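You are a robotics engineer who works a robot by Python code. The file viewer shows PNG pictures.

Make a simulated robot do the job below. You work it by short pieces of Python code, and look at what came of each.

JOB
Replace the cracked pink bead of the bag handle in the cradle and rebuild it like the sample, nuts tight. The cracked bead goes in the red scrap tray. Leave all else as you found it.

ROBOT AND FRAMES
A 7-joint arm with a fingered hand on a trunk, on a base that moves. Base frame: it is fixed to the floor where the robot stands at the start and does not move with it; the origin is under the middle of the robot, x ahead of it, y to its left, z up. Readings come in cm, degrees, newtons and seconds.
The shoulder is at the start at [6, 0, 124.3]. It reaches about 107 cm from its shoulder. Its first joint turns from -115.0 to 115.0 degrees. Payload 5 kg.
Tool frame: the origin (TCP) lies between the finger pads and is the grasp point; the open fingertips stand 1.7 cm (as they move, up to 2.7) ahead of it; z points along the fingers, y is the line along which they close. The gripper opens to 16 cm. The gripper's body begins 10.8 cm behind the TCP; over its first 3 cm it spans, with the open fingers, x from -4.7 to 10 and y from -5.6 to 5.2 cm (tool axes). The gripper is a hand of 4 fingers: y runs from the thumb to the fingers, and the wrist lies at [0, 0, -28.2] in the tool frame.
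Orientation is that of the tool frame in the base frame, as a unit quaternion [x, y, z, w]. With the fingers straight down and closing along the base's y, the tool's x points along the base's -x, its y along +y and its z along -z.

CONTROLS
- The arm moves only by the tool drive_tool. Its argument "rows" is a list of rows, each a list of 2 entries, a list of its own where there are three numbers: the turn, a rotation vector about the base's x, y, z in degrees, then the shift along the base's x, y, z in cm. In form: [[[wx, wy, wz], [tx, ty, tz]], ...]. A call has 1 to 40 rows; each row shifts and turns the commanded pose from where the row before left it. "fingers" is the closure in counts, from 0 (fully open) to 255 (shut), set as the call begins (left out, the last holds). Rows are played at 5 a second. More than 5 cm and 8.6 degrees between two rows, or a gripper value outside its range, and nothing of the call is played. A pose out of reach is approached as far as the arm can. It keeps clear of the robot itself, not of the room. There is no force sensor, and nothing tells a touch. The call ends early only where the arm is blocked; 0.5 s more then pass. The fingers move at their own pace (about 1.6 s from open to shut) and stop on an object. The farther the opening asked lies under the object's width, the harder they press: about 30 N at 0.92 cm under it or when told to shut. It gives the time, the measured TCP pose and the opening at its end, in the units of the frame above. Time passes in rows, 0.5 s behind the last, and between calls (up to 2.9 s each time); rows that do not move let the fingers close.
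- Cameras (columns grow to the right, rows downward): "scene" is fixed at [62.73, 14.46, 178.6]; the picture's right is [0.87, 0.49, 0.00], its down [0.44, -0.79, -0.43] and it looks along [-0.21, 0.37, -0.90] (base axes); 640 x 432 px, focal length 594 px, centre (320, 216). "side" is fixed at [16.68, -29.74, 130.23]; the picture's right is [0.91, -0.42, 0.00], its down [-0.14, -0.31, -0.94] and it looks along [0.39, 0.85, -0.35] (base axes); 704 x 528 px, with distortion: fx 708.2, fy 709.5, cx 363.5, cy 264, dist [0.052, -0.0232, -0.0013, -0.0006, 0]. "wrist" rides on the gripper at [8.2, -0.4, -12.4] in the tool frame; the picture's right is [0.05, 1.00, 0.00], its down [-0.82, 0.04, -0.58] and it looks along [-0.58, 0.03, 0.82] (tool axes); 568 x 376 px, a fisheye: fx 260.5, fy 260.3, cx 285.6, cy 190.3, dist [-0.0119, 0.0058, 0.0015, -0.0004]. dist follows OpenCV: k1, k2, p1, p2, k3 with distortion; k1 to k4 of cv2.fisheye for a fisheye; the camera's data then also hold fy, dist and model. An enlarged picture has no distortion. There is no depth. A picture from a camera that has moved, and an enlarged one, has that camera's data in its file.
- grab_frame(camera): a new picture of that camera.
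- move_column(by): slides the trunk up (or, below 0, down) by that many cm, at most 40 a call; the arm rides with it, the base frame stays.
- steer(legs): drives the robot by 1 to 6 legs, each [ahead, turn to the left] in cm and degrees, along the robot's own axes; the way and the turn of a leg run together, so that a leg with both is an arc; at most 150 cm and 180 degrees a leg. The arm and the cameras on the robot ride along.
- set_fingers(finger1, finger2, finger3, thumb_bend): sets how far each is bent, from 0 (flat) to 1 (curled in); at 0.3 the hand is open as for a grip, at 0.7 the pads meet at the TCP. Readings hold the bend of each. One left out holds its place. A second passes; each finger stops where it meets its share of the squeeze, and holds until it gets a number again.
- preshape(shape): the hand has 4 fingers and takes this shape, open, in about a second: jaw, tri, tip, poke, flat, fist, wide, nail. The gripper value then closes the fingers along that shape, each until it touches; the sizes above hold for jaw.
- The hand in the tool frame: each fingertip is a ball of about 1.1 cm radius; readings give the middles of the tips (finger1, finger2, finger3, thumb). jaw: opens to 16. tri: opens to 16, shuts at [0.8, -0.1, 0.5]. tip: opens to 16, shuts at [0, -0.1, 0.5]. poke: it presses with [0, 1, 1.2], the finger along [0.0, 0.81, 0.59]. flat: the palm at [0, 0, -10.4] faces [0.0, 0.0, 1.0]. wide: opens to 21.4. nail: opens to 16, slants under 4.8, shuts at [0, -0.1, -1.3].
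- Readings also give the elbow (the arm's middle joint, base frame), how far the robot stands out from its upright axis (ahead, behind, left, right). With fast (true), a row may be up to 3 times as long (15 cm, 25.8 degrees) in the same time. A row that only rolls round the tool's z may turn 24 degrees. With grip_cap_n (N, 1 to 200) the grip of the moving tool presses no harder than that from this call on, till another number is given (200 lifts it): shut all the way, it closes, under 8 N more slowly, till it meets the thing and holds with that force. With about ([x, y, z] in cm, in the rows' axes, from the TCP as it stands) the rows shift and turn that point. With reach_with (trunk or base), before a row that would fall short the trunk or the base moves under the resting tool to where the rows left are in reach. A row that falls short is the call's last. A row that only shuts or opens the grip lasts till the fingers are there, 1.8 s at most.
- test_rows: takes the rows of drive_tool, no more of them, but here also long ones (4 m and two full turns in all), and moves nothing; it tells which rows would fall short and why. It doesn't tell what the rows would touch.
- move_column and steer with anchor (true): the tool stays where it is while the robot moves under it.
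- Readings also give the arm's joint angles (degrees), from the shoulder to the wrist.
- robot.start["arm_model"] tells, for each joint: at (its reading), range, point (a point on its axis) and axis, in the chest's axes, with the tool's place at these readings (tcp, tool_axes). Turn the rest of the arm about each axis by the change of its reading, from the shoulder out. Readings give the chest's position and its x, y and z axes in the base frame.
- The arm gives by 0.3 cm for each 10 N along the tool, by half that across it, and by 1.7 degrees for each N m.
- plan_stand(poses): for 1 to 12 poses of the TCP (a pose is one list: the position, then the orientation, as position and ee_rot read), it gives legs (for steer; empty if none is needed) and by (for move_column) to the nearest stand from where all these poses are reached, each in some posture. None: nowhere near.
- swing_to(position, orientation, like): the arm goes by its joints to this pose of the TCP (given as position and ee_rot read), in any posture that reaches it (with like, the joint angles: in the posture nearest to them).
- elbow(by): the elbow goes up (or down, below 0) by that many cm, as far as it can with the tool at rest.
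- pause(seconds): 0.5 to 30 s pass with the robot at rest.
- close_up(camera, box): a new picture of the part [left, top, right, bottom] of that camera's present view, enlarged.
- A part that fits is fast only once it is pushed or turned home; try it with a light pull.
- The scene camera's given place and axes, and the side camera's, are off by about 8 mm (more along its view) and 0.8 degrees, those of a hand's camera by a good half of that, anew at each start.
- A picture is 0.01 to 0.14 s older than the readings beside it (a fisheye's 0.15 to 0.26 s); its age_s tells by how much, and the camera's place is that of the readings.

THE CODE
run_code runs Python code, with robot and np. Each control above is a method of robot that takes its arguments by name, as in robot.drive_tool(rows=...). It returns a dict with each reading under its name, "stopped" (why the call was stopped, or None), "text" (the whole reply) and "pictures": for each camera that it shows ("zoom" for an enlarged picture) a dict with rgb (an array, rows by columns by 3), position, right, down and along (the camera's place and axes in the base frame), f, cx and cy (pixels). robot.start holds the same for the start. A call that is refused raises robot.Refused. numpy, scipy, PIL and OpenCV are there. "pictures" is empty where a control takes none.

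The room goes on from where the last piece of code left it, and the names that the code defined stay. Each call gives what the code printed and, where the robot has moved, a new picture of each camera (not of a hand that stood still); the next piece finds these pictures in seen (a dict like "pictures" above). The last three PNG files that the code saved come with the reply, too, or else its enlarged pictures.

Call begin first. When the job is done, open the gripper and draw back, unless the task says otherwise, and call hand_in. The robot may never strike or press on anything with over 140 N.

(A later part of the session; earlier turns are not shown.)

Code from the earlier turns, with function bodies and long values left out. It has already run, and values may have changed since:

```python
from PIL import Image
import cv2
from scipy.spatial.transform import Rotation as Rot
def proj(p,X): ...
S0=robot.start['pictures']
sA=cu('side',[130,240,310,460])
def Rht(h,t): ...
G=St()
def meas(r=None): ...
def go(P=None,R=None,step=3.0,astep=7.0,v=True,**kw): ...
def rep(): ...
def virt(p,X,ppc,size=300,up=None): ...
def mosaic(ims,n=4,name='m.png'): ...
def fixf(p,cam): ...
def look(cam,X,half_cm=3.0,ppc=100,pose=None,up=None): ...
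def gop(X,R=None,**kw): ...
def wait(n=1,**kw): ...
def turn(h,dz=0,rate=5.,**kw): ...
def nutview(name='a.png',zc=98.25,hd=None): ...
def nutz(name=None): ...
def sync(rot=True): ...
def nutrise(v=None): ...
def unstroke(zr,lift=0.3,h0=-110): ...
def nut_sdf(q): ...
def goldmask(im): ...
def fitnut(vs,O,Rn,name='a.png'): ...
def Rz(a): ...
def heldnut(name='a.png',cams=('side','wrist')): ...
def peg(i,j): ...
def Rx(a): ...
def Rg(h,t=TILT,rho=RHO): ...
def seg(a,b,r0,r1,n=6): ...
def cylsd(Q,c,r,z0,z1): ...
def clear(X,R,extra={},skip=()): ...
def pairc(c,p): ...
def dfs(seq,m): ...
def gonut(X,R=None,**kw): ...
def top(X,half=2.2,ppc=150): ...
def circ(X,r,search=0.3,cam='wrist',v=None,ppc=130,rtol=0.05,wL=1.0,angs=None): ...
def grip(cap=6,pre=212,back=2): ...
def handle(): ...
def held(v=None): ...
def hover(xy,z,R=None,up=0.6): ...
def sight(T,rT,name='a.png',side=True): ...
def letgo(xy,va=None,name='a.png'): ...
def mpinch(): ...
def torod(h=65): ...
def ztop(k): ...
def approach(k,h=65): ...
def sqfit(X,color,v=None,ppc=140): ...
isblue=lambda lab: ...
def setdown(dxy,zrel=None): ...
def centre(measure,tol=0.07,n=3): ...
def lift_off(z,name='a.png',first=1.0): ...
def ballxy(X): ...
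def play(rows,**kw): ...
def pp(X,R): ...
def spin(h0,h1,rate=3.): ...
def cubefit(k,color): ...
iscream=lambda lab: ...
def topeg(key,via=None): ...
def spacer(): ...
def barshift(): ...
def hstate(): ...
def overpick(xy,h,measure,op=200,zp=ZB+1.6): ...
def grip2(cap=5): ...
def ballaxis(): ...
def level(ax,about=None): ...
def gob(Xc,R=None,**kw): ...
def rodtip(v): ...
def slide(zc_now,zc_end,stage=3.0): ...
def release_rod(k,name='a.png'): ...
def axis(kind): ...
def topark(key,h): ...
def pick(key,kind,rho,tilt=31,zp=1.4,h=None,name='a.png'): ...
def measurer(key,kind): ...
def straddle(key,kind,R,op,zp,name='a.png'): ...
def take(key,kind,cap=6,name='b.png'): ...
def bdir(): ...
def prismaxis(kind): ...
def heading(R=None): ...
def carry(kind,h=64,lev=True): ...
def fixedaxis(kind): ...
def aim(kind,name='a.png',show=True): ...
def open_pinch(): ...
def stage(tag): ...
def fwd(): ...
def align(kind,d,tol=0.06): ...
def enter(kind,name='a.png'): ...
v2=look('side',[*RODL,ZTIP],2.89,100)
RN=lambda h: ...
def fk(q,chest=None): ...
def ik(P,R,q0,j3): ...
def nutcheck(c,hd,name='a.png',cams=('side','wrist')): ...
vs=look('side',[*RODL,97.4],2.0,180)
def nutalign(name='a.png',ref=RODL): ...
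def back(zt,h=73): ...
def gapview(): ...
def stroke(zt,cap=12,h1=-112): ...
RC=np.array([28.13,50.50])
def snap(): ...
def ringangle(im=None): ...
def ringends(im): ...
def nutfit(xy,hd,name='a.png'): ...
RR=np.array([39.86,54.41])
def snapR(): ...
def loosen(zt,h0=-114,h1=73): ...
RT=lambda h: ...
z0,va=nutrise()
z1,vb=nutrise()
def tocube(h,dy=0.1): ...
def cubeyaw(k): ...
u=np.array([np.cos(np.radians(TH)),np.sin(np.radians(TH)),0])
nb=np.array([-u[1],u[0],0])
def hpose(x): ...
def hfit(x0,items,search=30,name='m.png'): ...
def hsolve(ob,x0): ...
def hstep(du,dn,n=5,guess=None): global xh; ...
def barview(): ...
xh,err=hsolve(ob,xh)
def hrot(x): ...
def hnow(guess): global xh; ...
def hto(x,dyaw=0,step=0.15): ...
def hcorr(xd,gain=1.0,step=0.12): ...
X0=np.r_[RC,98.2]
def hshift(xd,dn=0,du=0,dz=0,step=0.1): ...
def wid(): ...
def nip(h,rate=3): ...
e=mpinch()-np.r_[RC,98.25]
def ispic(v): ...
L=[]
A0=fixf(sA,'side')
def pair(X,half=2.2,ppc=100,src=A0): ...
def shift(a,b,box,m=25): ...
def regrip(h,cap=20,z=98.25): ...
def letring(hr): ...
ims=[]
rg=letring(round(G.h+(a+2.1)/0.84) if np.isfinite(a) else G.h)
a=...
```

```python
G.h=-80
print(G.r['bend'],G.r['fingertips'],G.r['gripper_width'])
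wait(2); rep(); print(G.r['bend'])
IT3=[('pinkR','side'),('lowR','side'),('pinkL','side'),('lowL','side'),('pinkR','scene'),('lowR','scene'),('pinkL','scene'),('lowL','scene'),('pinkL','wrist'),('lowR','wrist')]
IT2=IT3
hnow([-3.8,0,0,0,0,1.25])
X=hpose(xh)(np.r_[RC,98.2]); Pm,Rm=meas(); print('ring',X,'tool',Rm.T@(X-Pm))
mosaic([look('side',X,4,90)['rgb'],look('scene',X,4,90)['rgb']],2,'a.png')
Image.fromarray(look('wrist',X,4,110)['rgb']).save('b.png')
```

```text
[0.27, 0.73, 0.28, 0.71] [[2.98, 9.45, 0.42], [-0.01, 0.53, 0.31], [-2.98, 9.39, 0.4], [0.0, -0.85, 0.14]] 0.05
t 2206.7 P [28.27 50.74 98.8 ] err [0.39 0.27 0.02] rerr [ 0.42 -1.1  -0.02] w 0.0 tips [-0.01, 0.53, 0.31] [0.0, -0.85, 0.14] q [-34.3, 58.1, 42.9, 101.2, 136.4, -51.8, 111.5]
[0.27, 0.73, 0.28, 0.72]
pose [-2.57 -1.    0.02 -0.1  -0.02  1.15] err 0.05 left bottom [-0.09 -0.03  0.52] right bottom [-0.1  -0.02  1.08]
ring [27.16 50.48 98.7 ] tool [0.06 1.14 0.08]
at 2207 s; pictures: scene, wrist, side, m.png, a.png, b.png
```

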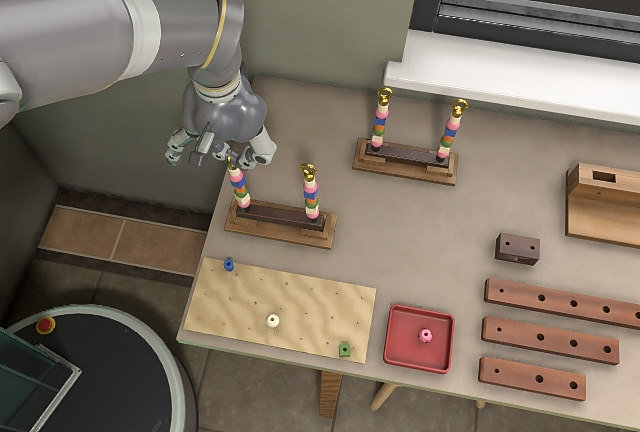

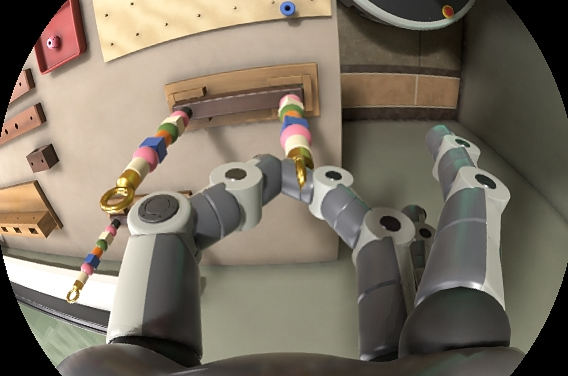

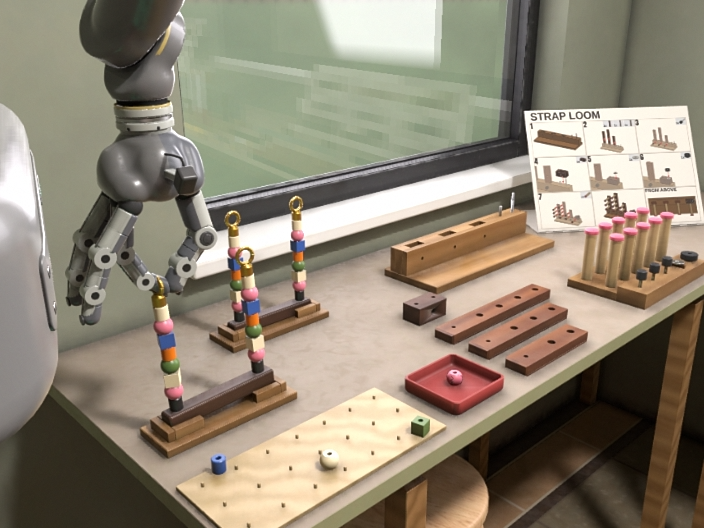

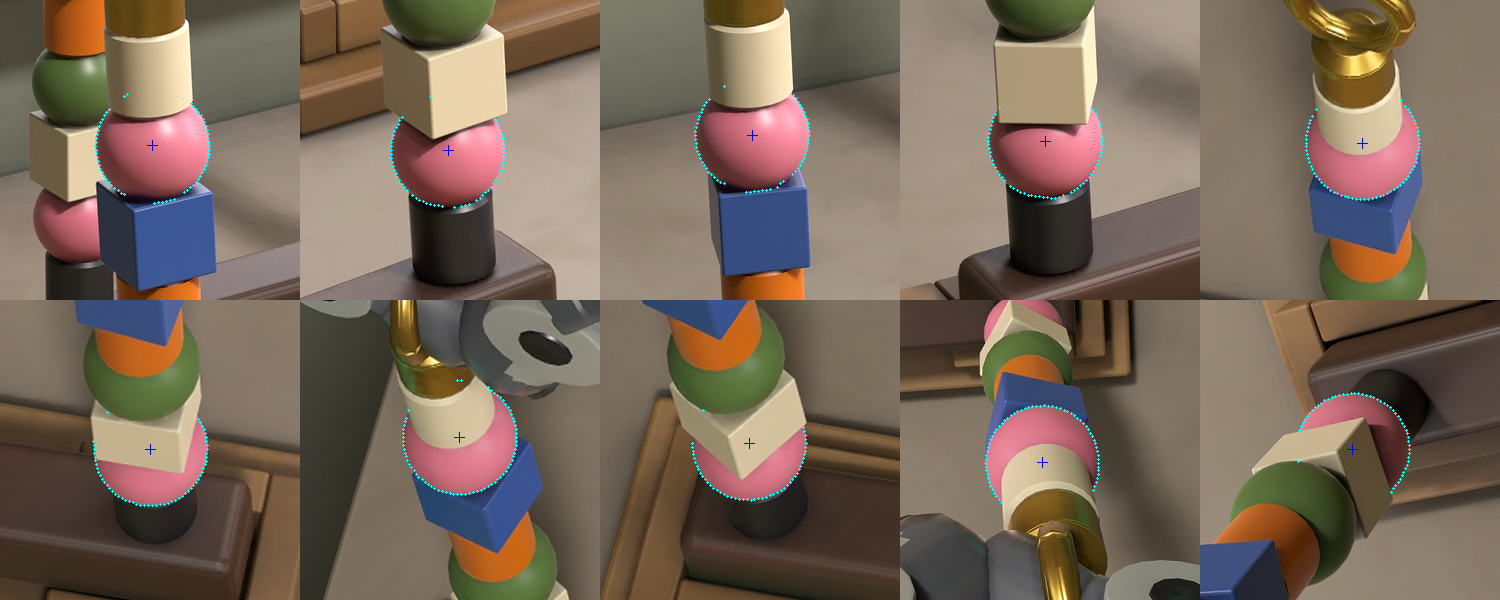

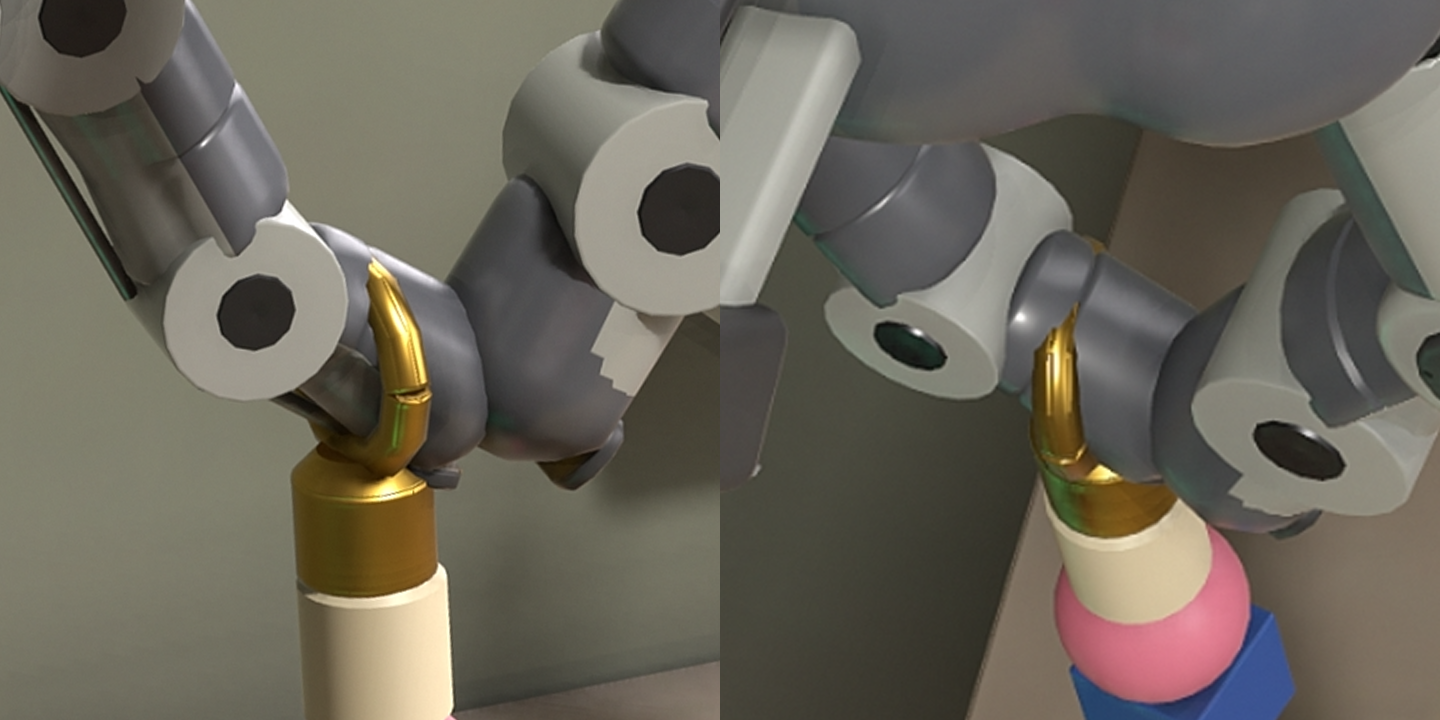

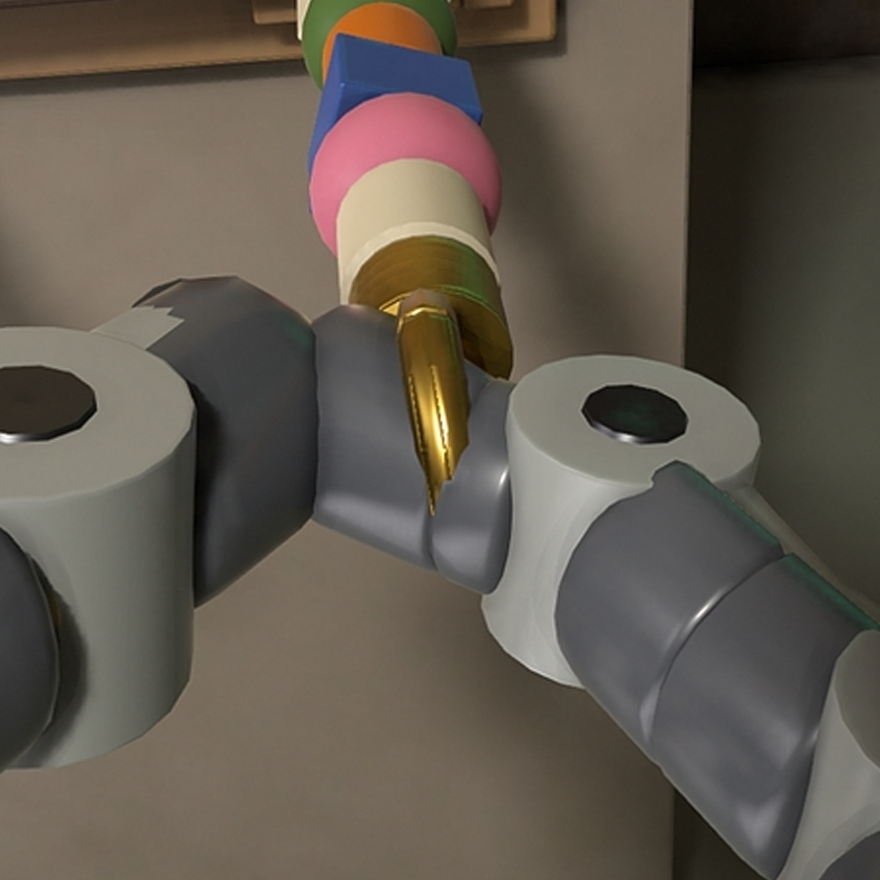

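```python
def ringtool():
    X=hpose(xh)(X0); Pm,Rm=meas(); print('ring',np.round(X,2),'in tool',np.round(Rm.T@(X-Pm),2),'bend',G.r['bend']); return X
def hmove(xd,gain=1.0,step=0.1):
    d=gain*(hpose(xd)(X0)-hpose(xh)(X0)); print('move',np.round([d@u,d@nb,d[2]],2))
    go(G.P+d,step=step); hnow(xh+gain*(np.array(xd)-xh)); ringtool()
hmove([-1.0,-0.4,0,-0.08,0,0.5])
mosaic([barview(),look('side',[39.6,54.3,80.8],3.2,100)['rgb']],2,'a.png')
```

```text
move [ 0.52 -0.16 -0.25]
t 2208.1 P [28.72 50.68 98.69] err [0.3  0.2  0.16] rerr [ 0.39 -0.78 -0.18] w 0.0 tips [-0.01, 0.49, 0.4] [0.0, -0.85, 0.14] q [-33.9, 58.5, 42.9, 100.8, 136.5, -51.8, 110.7]
pose [-1.25 -0.42 -0.04 -0.09 -0.04  0.6 ] err 0.05 left bottom [-0.09 -0.03  0.3 ] right bottom [-0.09 -0.04  0.57]
ring [27.63 50.44 98.49] in tool [0.05 1.12 0.18] bend [0.27, 0.72, 0.28, 0.72]
at 2208 s; pictures: scene, wrist, side, m.png, a.png
```

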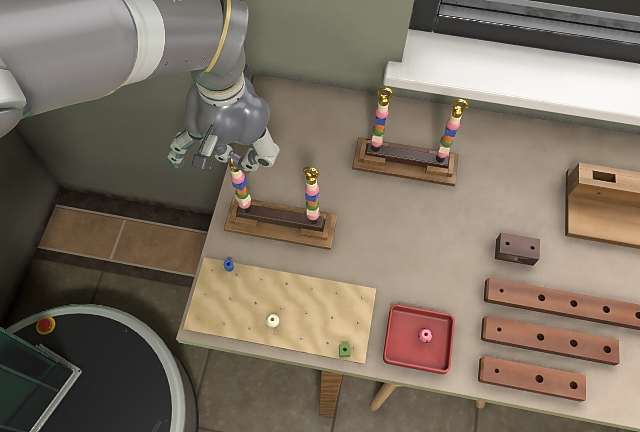

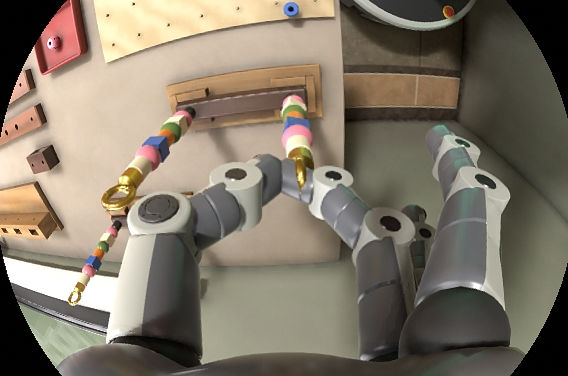

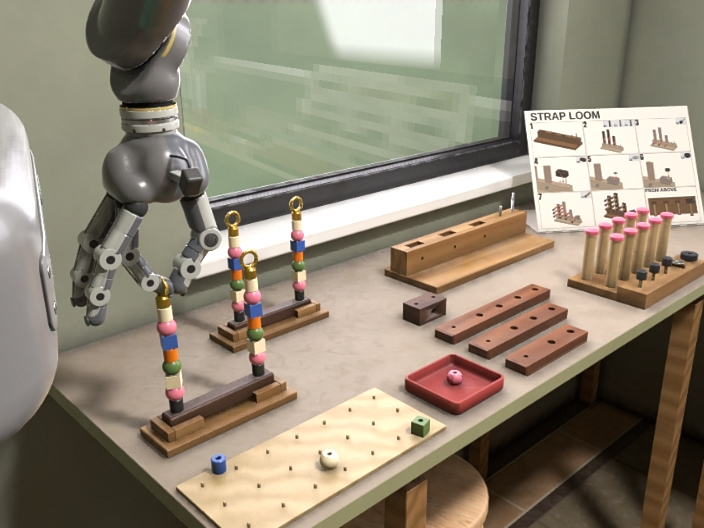

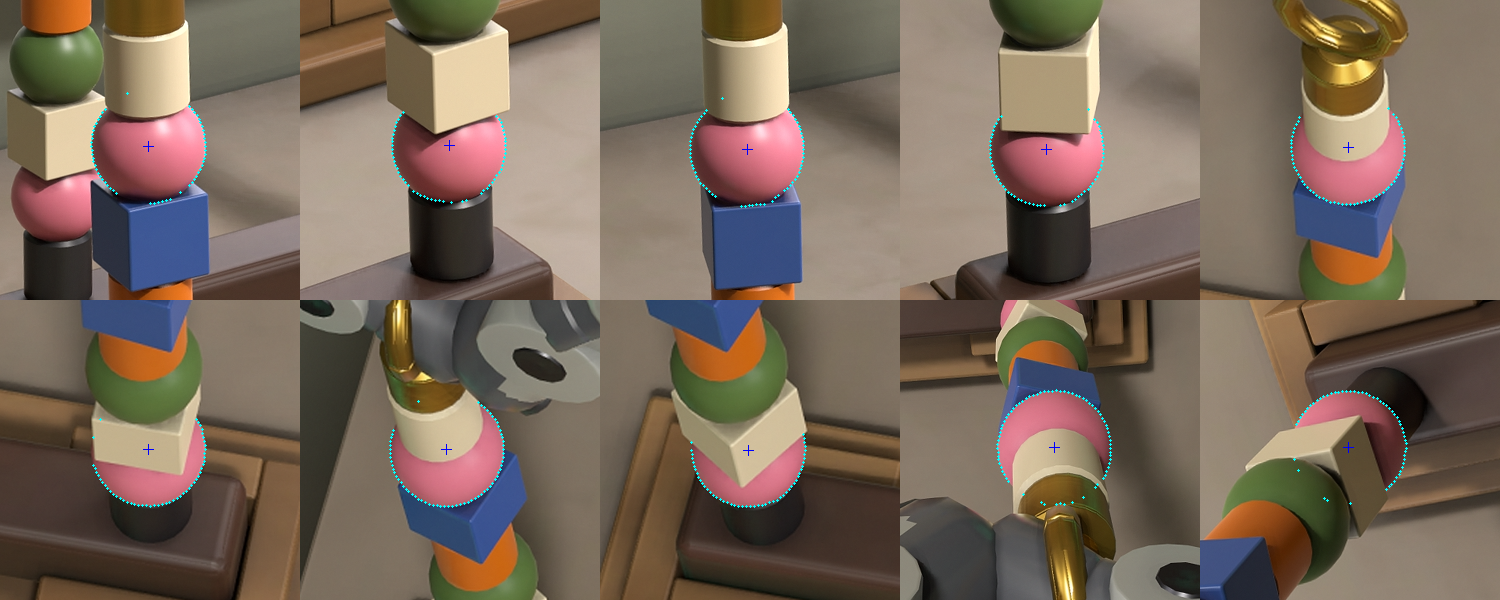

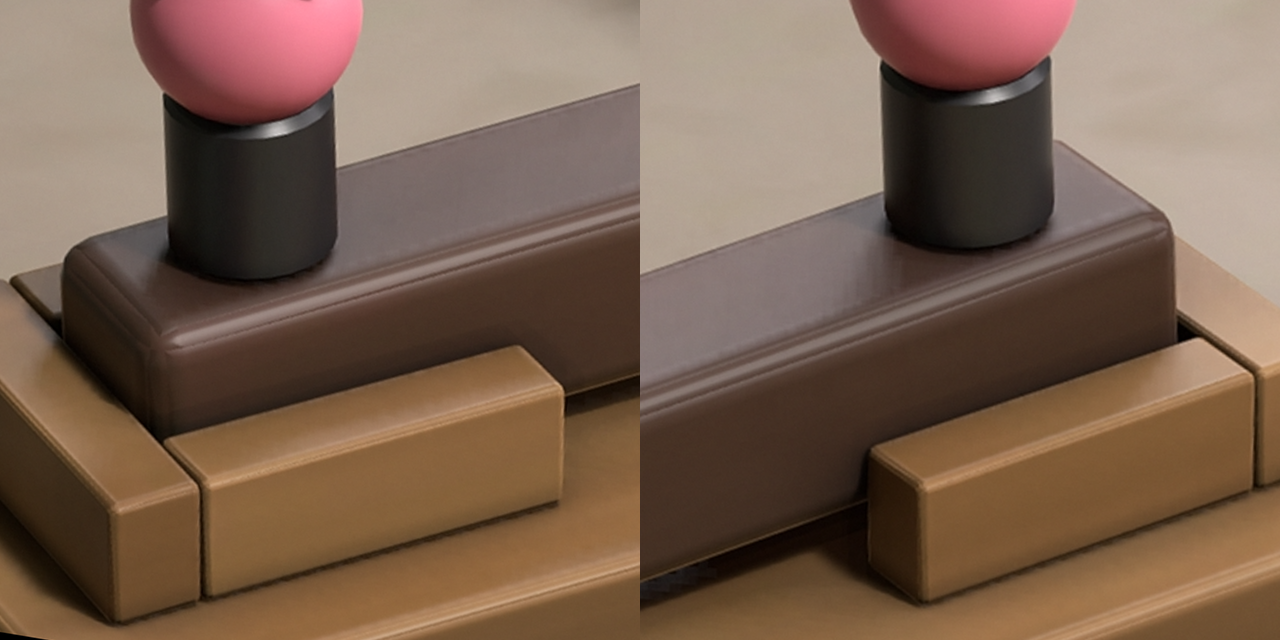

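```python
hmove([0,0,0,-0.06,0,-0.08])
mosaic([barview(),look('side',[39.6,54.3,80.8],3.2,100)['rgb']],2,'a.png')
X=hpose(xh)(X0)
mosaic([look('side',X,3.5,100)['rgb'],look('wrist',X,3.5,100)['rgb']],2,'b.png')
print(G.r['text'])
```

```text
move [ 0.44 -0.1  -0.37]
t 2209.5 P [29.13 50.8  98.22] err [0.27 0.27 0.06] rerr [ 0.39 -0.78 -0.02] w 0.0 tips [-0.01, 0.49, 0.4] [0.0, -0.85, 0.14] q [-33.7, 59.0, 42.8, 100.3, 136.6, -51.9, 110.2]
pose [-0.14 -0.09 -0.   -0.09 -0.02  0.07] err 0.05 left bottom [-0.09 -0.02  0.03] right bottom [-0.09 -0.02  0.06]
ring [28.   50.47 98.23] in tool [ 0.13  1.17 -0.03] bend [0.27, 0.72, 0.28, 0.72]
t: 2209.5
position: [29.13, 50.8, 98.22]
ee_rot: [0.766, -0.643, 0.003, -0.007]
gripper_width: 0.0
shape: tip
bend: [0.27, 0.72, 0.28, 0.72]
fingertips: [[2.98, 9.45, 0.42], [-0.01, 0.49, 0.4], [-2.98, 9.39, 0.4], [0.0, -0.85, 0.14]]
joint angles: [-33.7, 59.0, 42.8, 100.3, 136.6, -51.9, 110.2]
elbow: [33.39, 21.31, 152.94]
joints allow a turn about the tool's z of: [80.0, -310.0]
trunk travel left (down, up): [-96.2, 2.8]
robot x, y, heading: [-0.07, -0.08, 0.1]
stands out: [41.5, 30.2, 56.8, 34.5]
chest position: [0.14, -0.03, 135.44]
chest axes: [[1.0, 0.0, -0.0003], [0.0, 1.0, -0.0002], [0.0003, 0.0002, 1.0]]
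at 2210 s; pictures: scene, wrist, side, m.png, a.png, b.png
```

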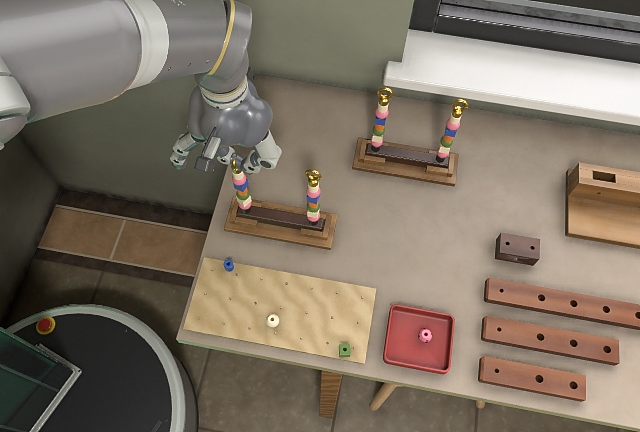

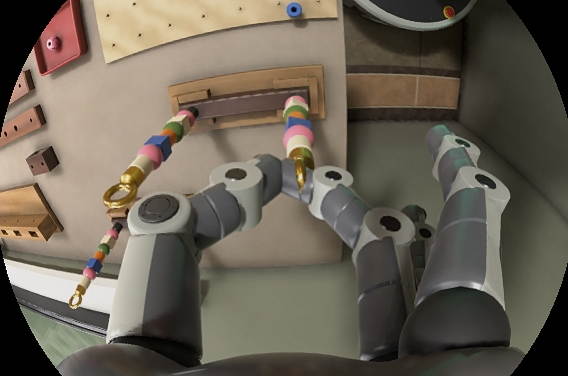

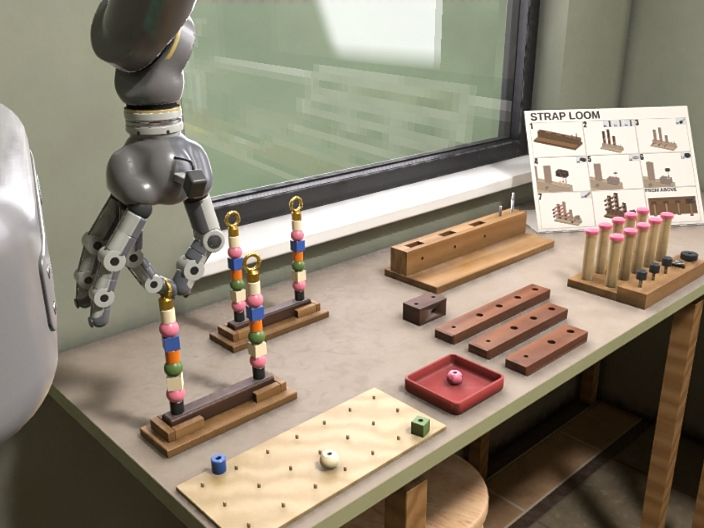

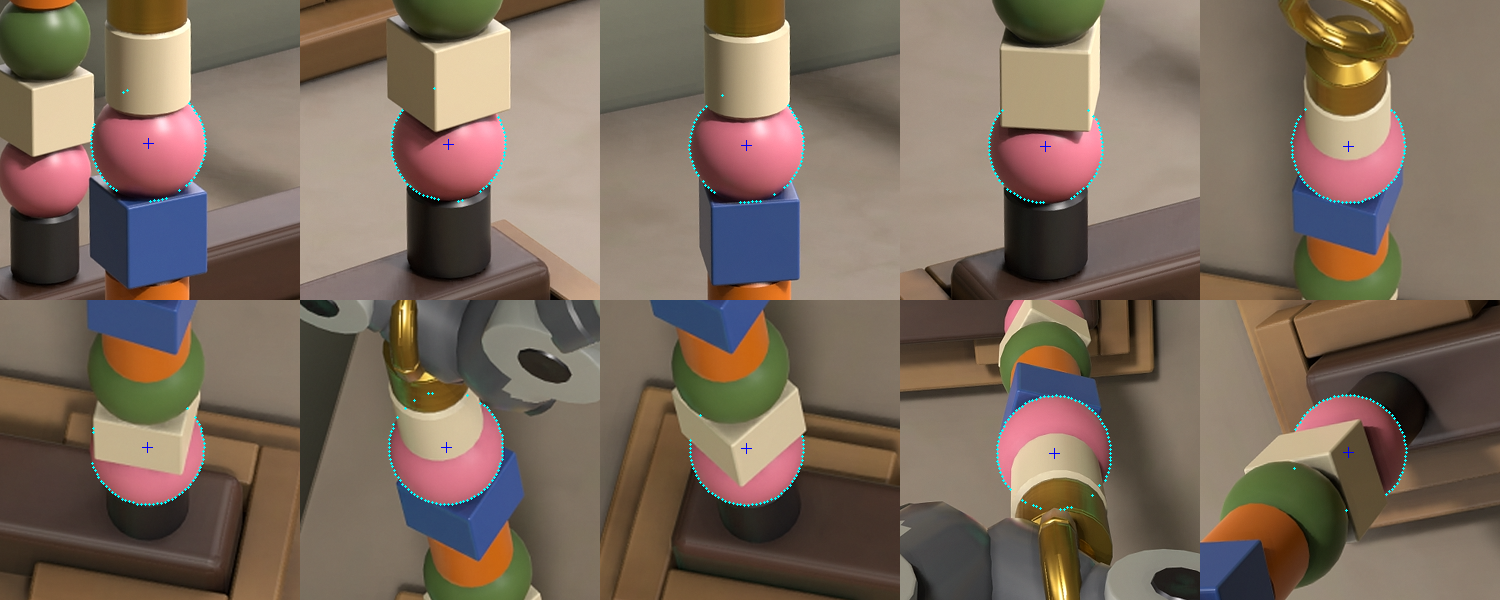

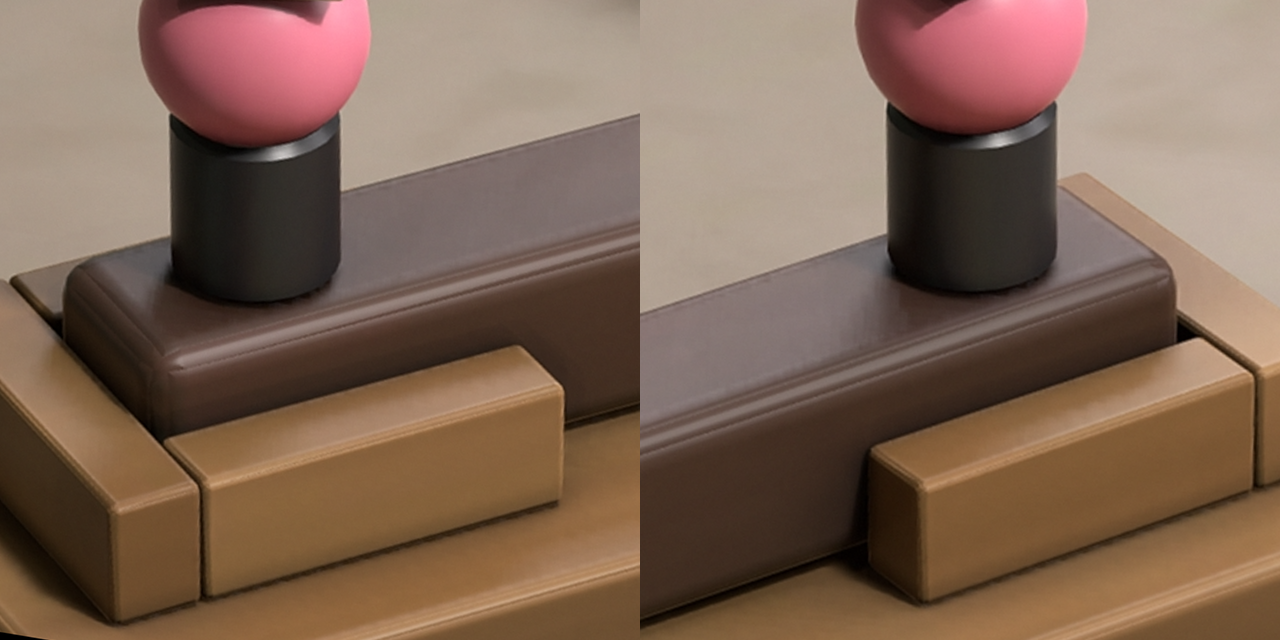

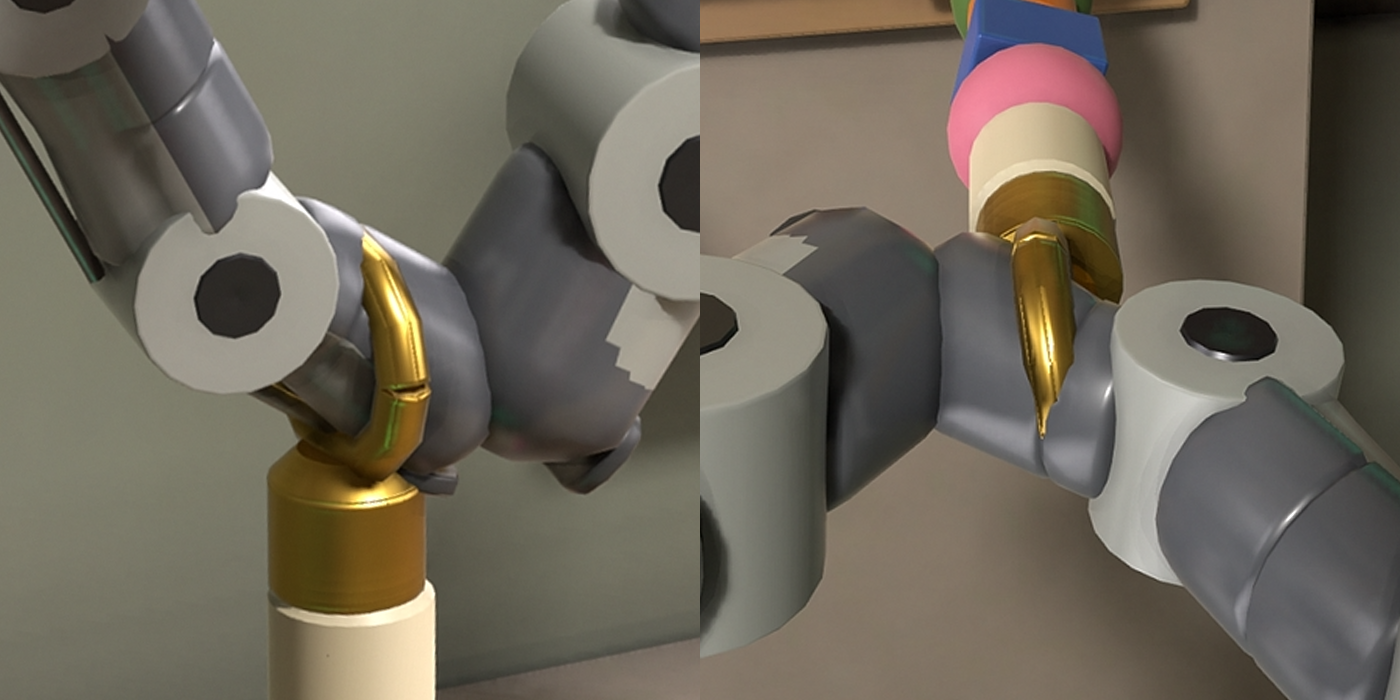

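```python
RT_=np.array([0.1,1.15,0.05]); G.lean=0
def rotring(w,d=(0,0,0),astep=1.0,piv=None):
    piv=RT_ if piv is None else piv
    X=G.P+G.R@piv; n=int(np.ceil(np.linalg.norm(w)/astep)); rows=[]; P0=G.P.copy()
    for i in range(1,n+1):
        Rn=Rot.from_rotvec(np.array(w)*i/n,degrees=True).as_matrix()@G.R; Pn=X+np.array(d)*i/n-Rn@piv
        rows.append([(np.array(w)/n).tolist(),(Pn-P0).tolist()]); P0=Pn
    play(rows); rep()
def look2():
    X=hpose(xh)(X0); return [look('side',X,3,80)['rgb'],look('wrist',X,3,80)['rgb']]
r=robot.test_rows(rows=[[[0,0,10],[0,0,0]],[(35*nb).tolist(),[0,0,0]]]); print(r['text'][:400])
rotring([0,0,10],astep=2); G.h=-70; hnow(xh); ringtool(); ims=look2()
rotring(5*nb); G.lean=5; hnow(xh); ringtool(); ims+=look2()
mosaic(ims,2,'a.png'); mosaic([barview(),look('side',[39.6,54.3,80.8],3.2,100)['rgb']],2,'b.png')
```

```text
every row is in reach
fingertips at the last pose, as now bent (base frame): [[22.4, 44.9, 103.1], [28.4, 50.3, 98.0], [20.5, 50.6, 103.2], [29.5, 50.8, 97.4]]
t 2210.8 P [29.13 50.89 98.23] err [0.33 0.17 0.07] rerr [ 0.3  -0.77 -0.21] w 0.0 tips [-0.01, 0.49, 0.4] [0.0, -0.85, 0.14] q [-32.5, 60.3, 44.8, 99.9, 135.1, -53.8, 101.7]
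pose [ 0.02  0.2   0.59 -0.12  0.18  0.01] err 0.1 left bottom [-0.12  0.03  0.02] right bottom [-0.12  0.16  0.01]
ring [28.03 50.43 98.22] in tool [ 0.06  1.19 -0.  ] bend [0.27, 0.72, 0.28, 0.72]
t 2212.1 P [29.35 50.81 98.19] err [0.55 0.09 0.13] rerr [ 0.37 -1.09 -0.12] w 0.0 tips [-0.09, 0.29, 0.25] [0.0, -0.85, 0.14] q [-30.2, 63.1, 47.1, 96.6, 140.5, -57.6, 96.8]
pose [ 0.23  0.45  0.24 -0.12  0.03 -0.01] err 0.16 left bottom [-0.12 -0.03  0.04] right bottom [-0.12  0.02 -0.01]
ring [28.14 50.32 98.24] in tool [0.05 1.31 0.04] bend [0.27, 0.73, 0.28, 0.72]
at 2212 s; pictures: scene, wrist, side, m.png, a.png, b.png
```

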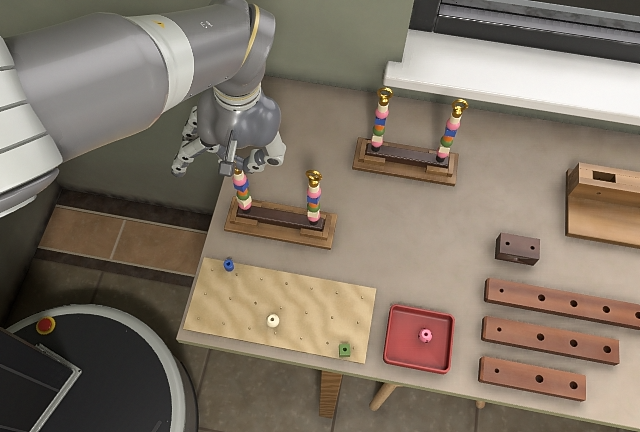

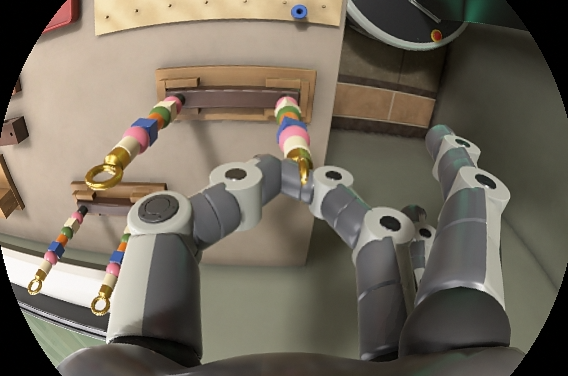

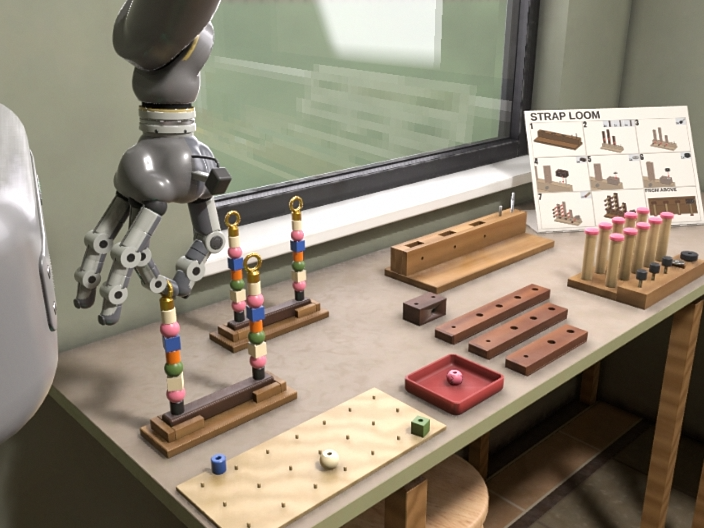

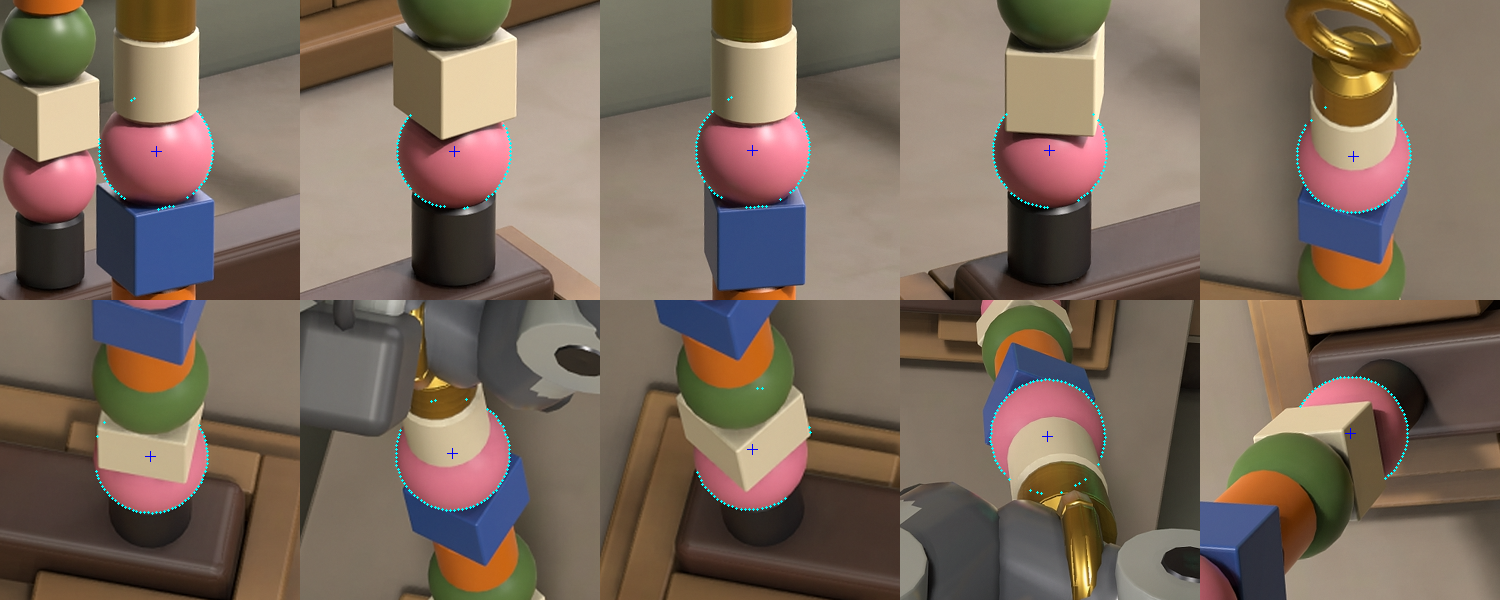

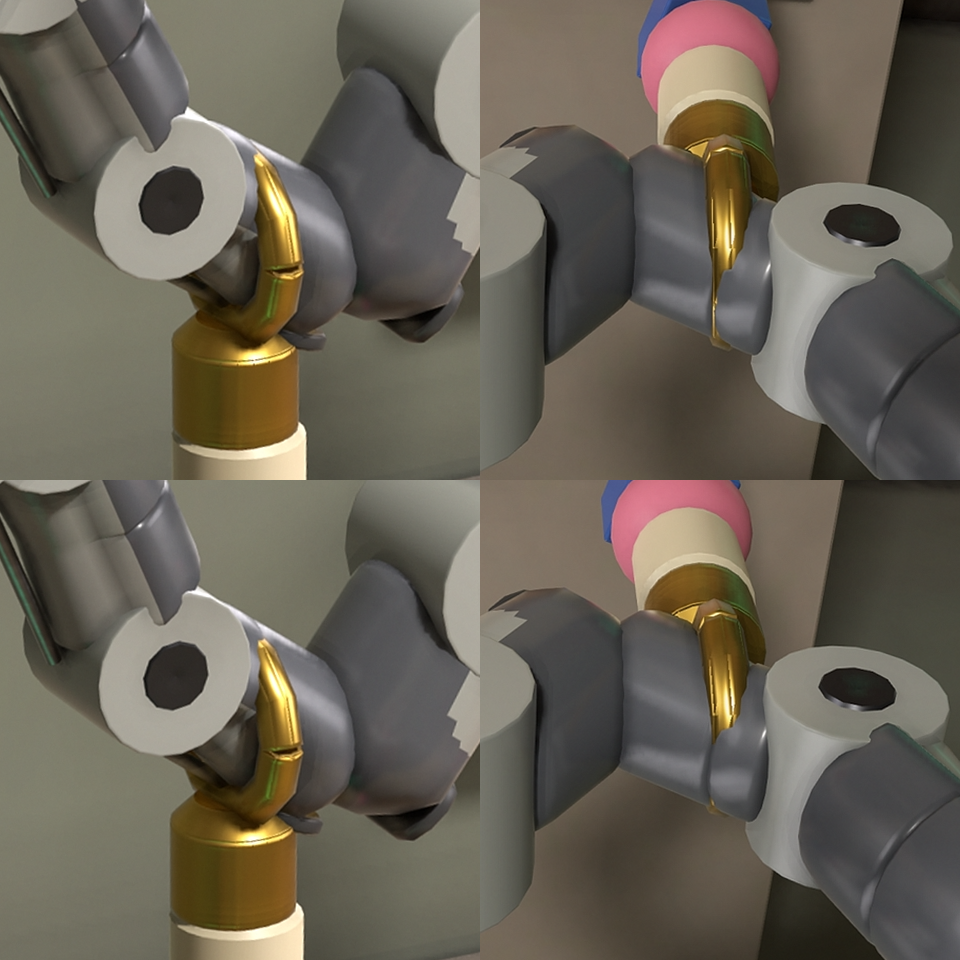

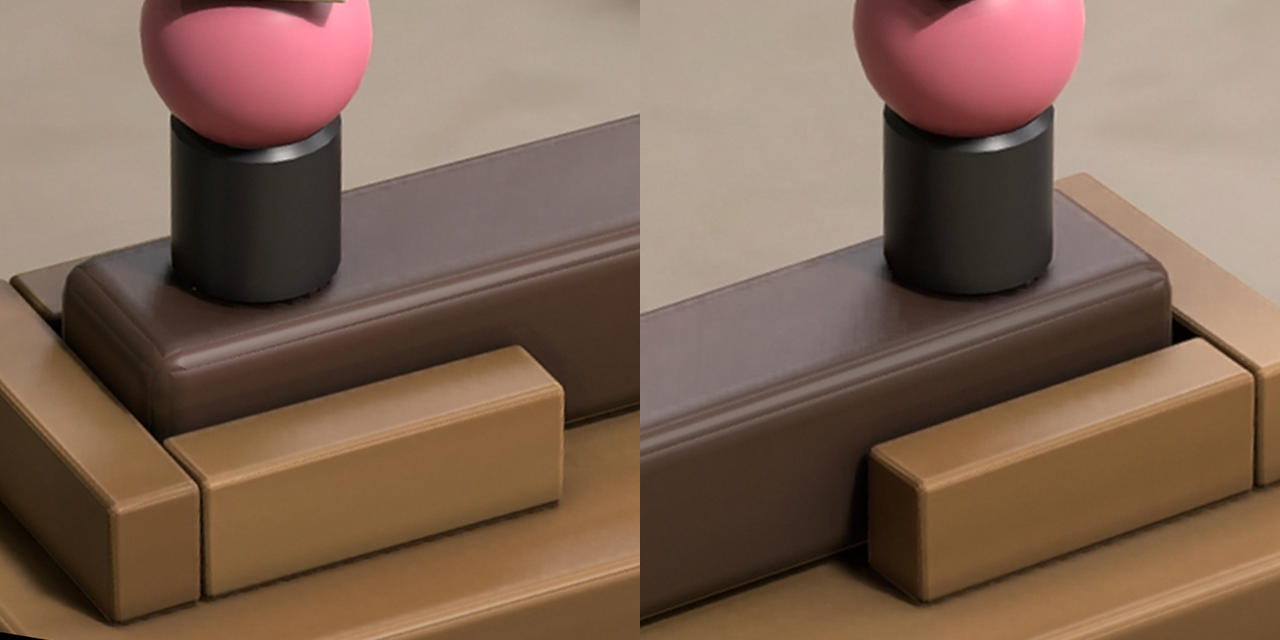

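```python
IT2=[('pinkR','side'),('lowR','side'),('pinkL','side'),('lowL','side'),('pinkR','scene'),('lowR','scene'),('lowL','scene'),('pinkL','scene')]
def status():
    hnow(xh); X=hpose(xh)(X0); Pm,Rm=meas(); t=Rm.T@(X-Pm); f=np.array(G.r['fingertips'][1])
    print('   lean',G.lean,'ring-tip (y,z)',np.round((t-f)[1:],2),'ring',np.round(t,2)); return t
HANG=[-0.4,0,0,-0.1,0,0.3]
def rehang(gain=1.0):
    d=gain*(hpose(HANG)(X0)-hpose(xh)(X0)); d=d*min(1,0.5/np.linalg.norm(d)); print('move',np.round([d@u,d@nb,d[2]],2)); return d
G.P=G.P  # commanded pose kept
def play(rows,tol=1.6,**kw):
    r=G.r
    for i in range(0,len(rows),40):
        ch=rows[i:i+40]
        r=robot.drive_tool(rows=ch,**kw); G.r=r
        for w,d in ch:
            G.P=G.P+np.array(d); G.R=Rot.from_rotvec(w,degrees=True).as_matrix()@G.R
        Pm,Rm=meas()
        if r['stopped'] or np.linalg.norm(Pm-G.P)>tol or np.linalg.norm(Rot.from_matrix(Rm@G.R.T).as_rotvec(degrees=True))>3.5:
            print('OFF',Pm-G.P,r['stopped']); G.P,G.R=meas(); raise RuntimeError('short: '+r['text'])
    return r
go(G.P+rehang(),step=0.1); status(); ims=look2()
rotring(5*nb,d=rehang()-0.15*u); G.lean+=5; status(); ims+=look2()
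mosaic(ims,2,'a.png'); mosaic([barview(),look('side',[39.6,54.3,80.8],3.2,100)['rgb']],2,'b.png')
```

```text
move [-0.18  0.17  0.16]
t 2212.8 P [29.13 50.93 98.19] err [ 0.56  0.11 -0.03] rerr [ 0.31 -1.18 -0.11] w 0.0 tips [-0.09, 0.29, 0.25] [0.0, -0.85, 0.14] q [-30.5, 63.0, 47.0, 96.5, 140.5, -57.7, 97.1]
pose [-0.05 -0.24  0.37 -0.1   0.07  0.05] err 0.05 left bottom [-0.1  -0.02  0.03] right bottom [-0.1   0.06  0.04]
   lean 5 ring-tip (y,z) [ 0.92 -0.21] ring [-0.    1.21  0.04]
move [-0.11 -0.06  0.17]
t 2214.1 P [28.82 50.84 98.09] err [ 0.48  0.16 -0.19] rerr [ 0.79 -1.92 -0.1 ] w 0.04 tips [0.0, 0.42, 0.2] [-0.01, -0.93, 0.2] q [-28.9, 65.4, 48.7, 93.8, 145.1, -61.1, 93.6]
pose [-0.49 -0.19  0.39 -0.1   0.08  0.21] err 0.05 left bottom [-0.1  -0.02  0.09] right bottom [-0.1   0.06  0.19]
   lean 10 ring-tip (y,z) [ 0.62 -0.25] ring [ 0.04  1.04 -0.05]
at 2214 s; pictures: scene, wrist, side, m.png, a.png, b.png
```

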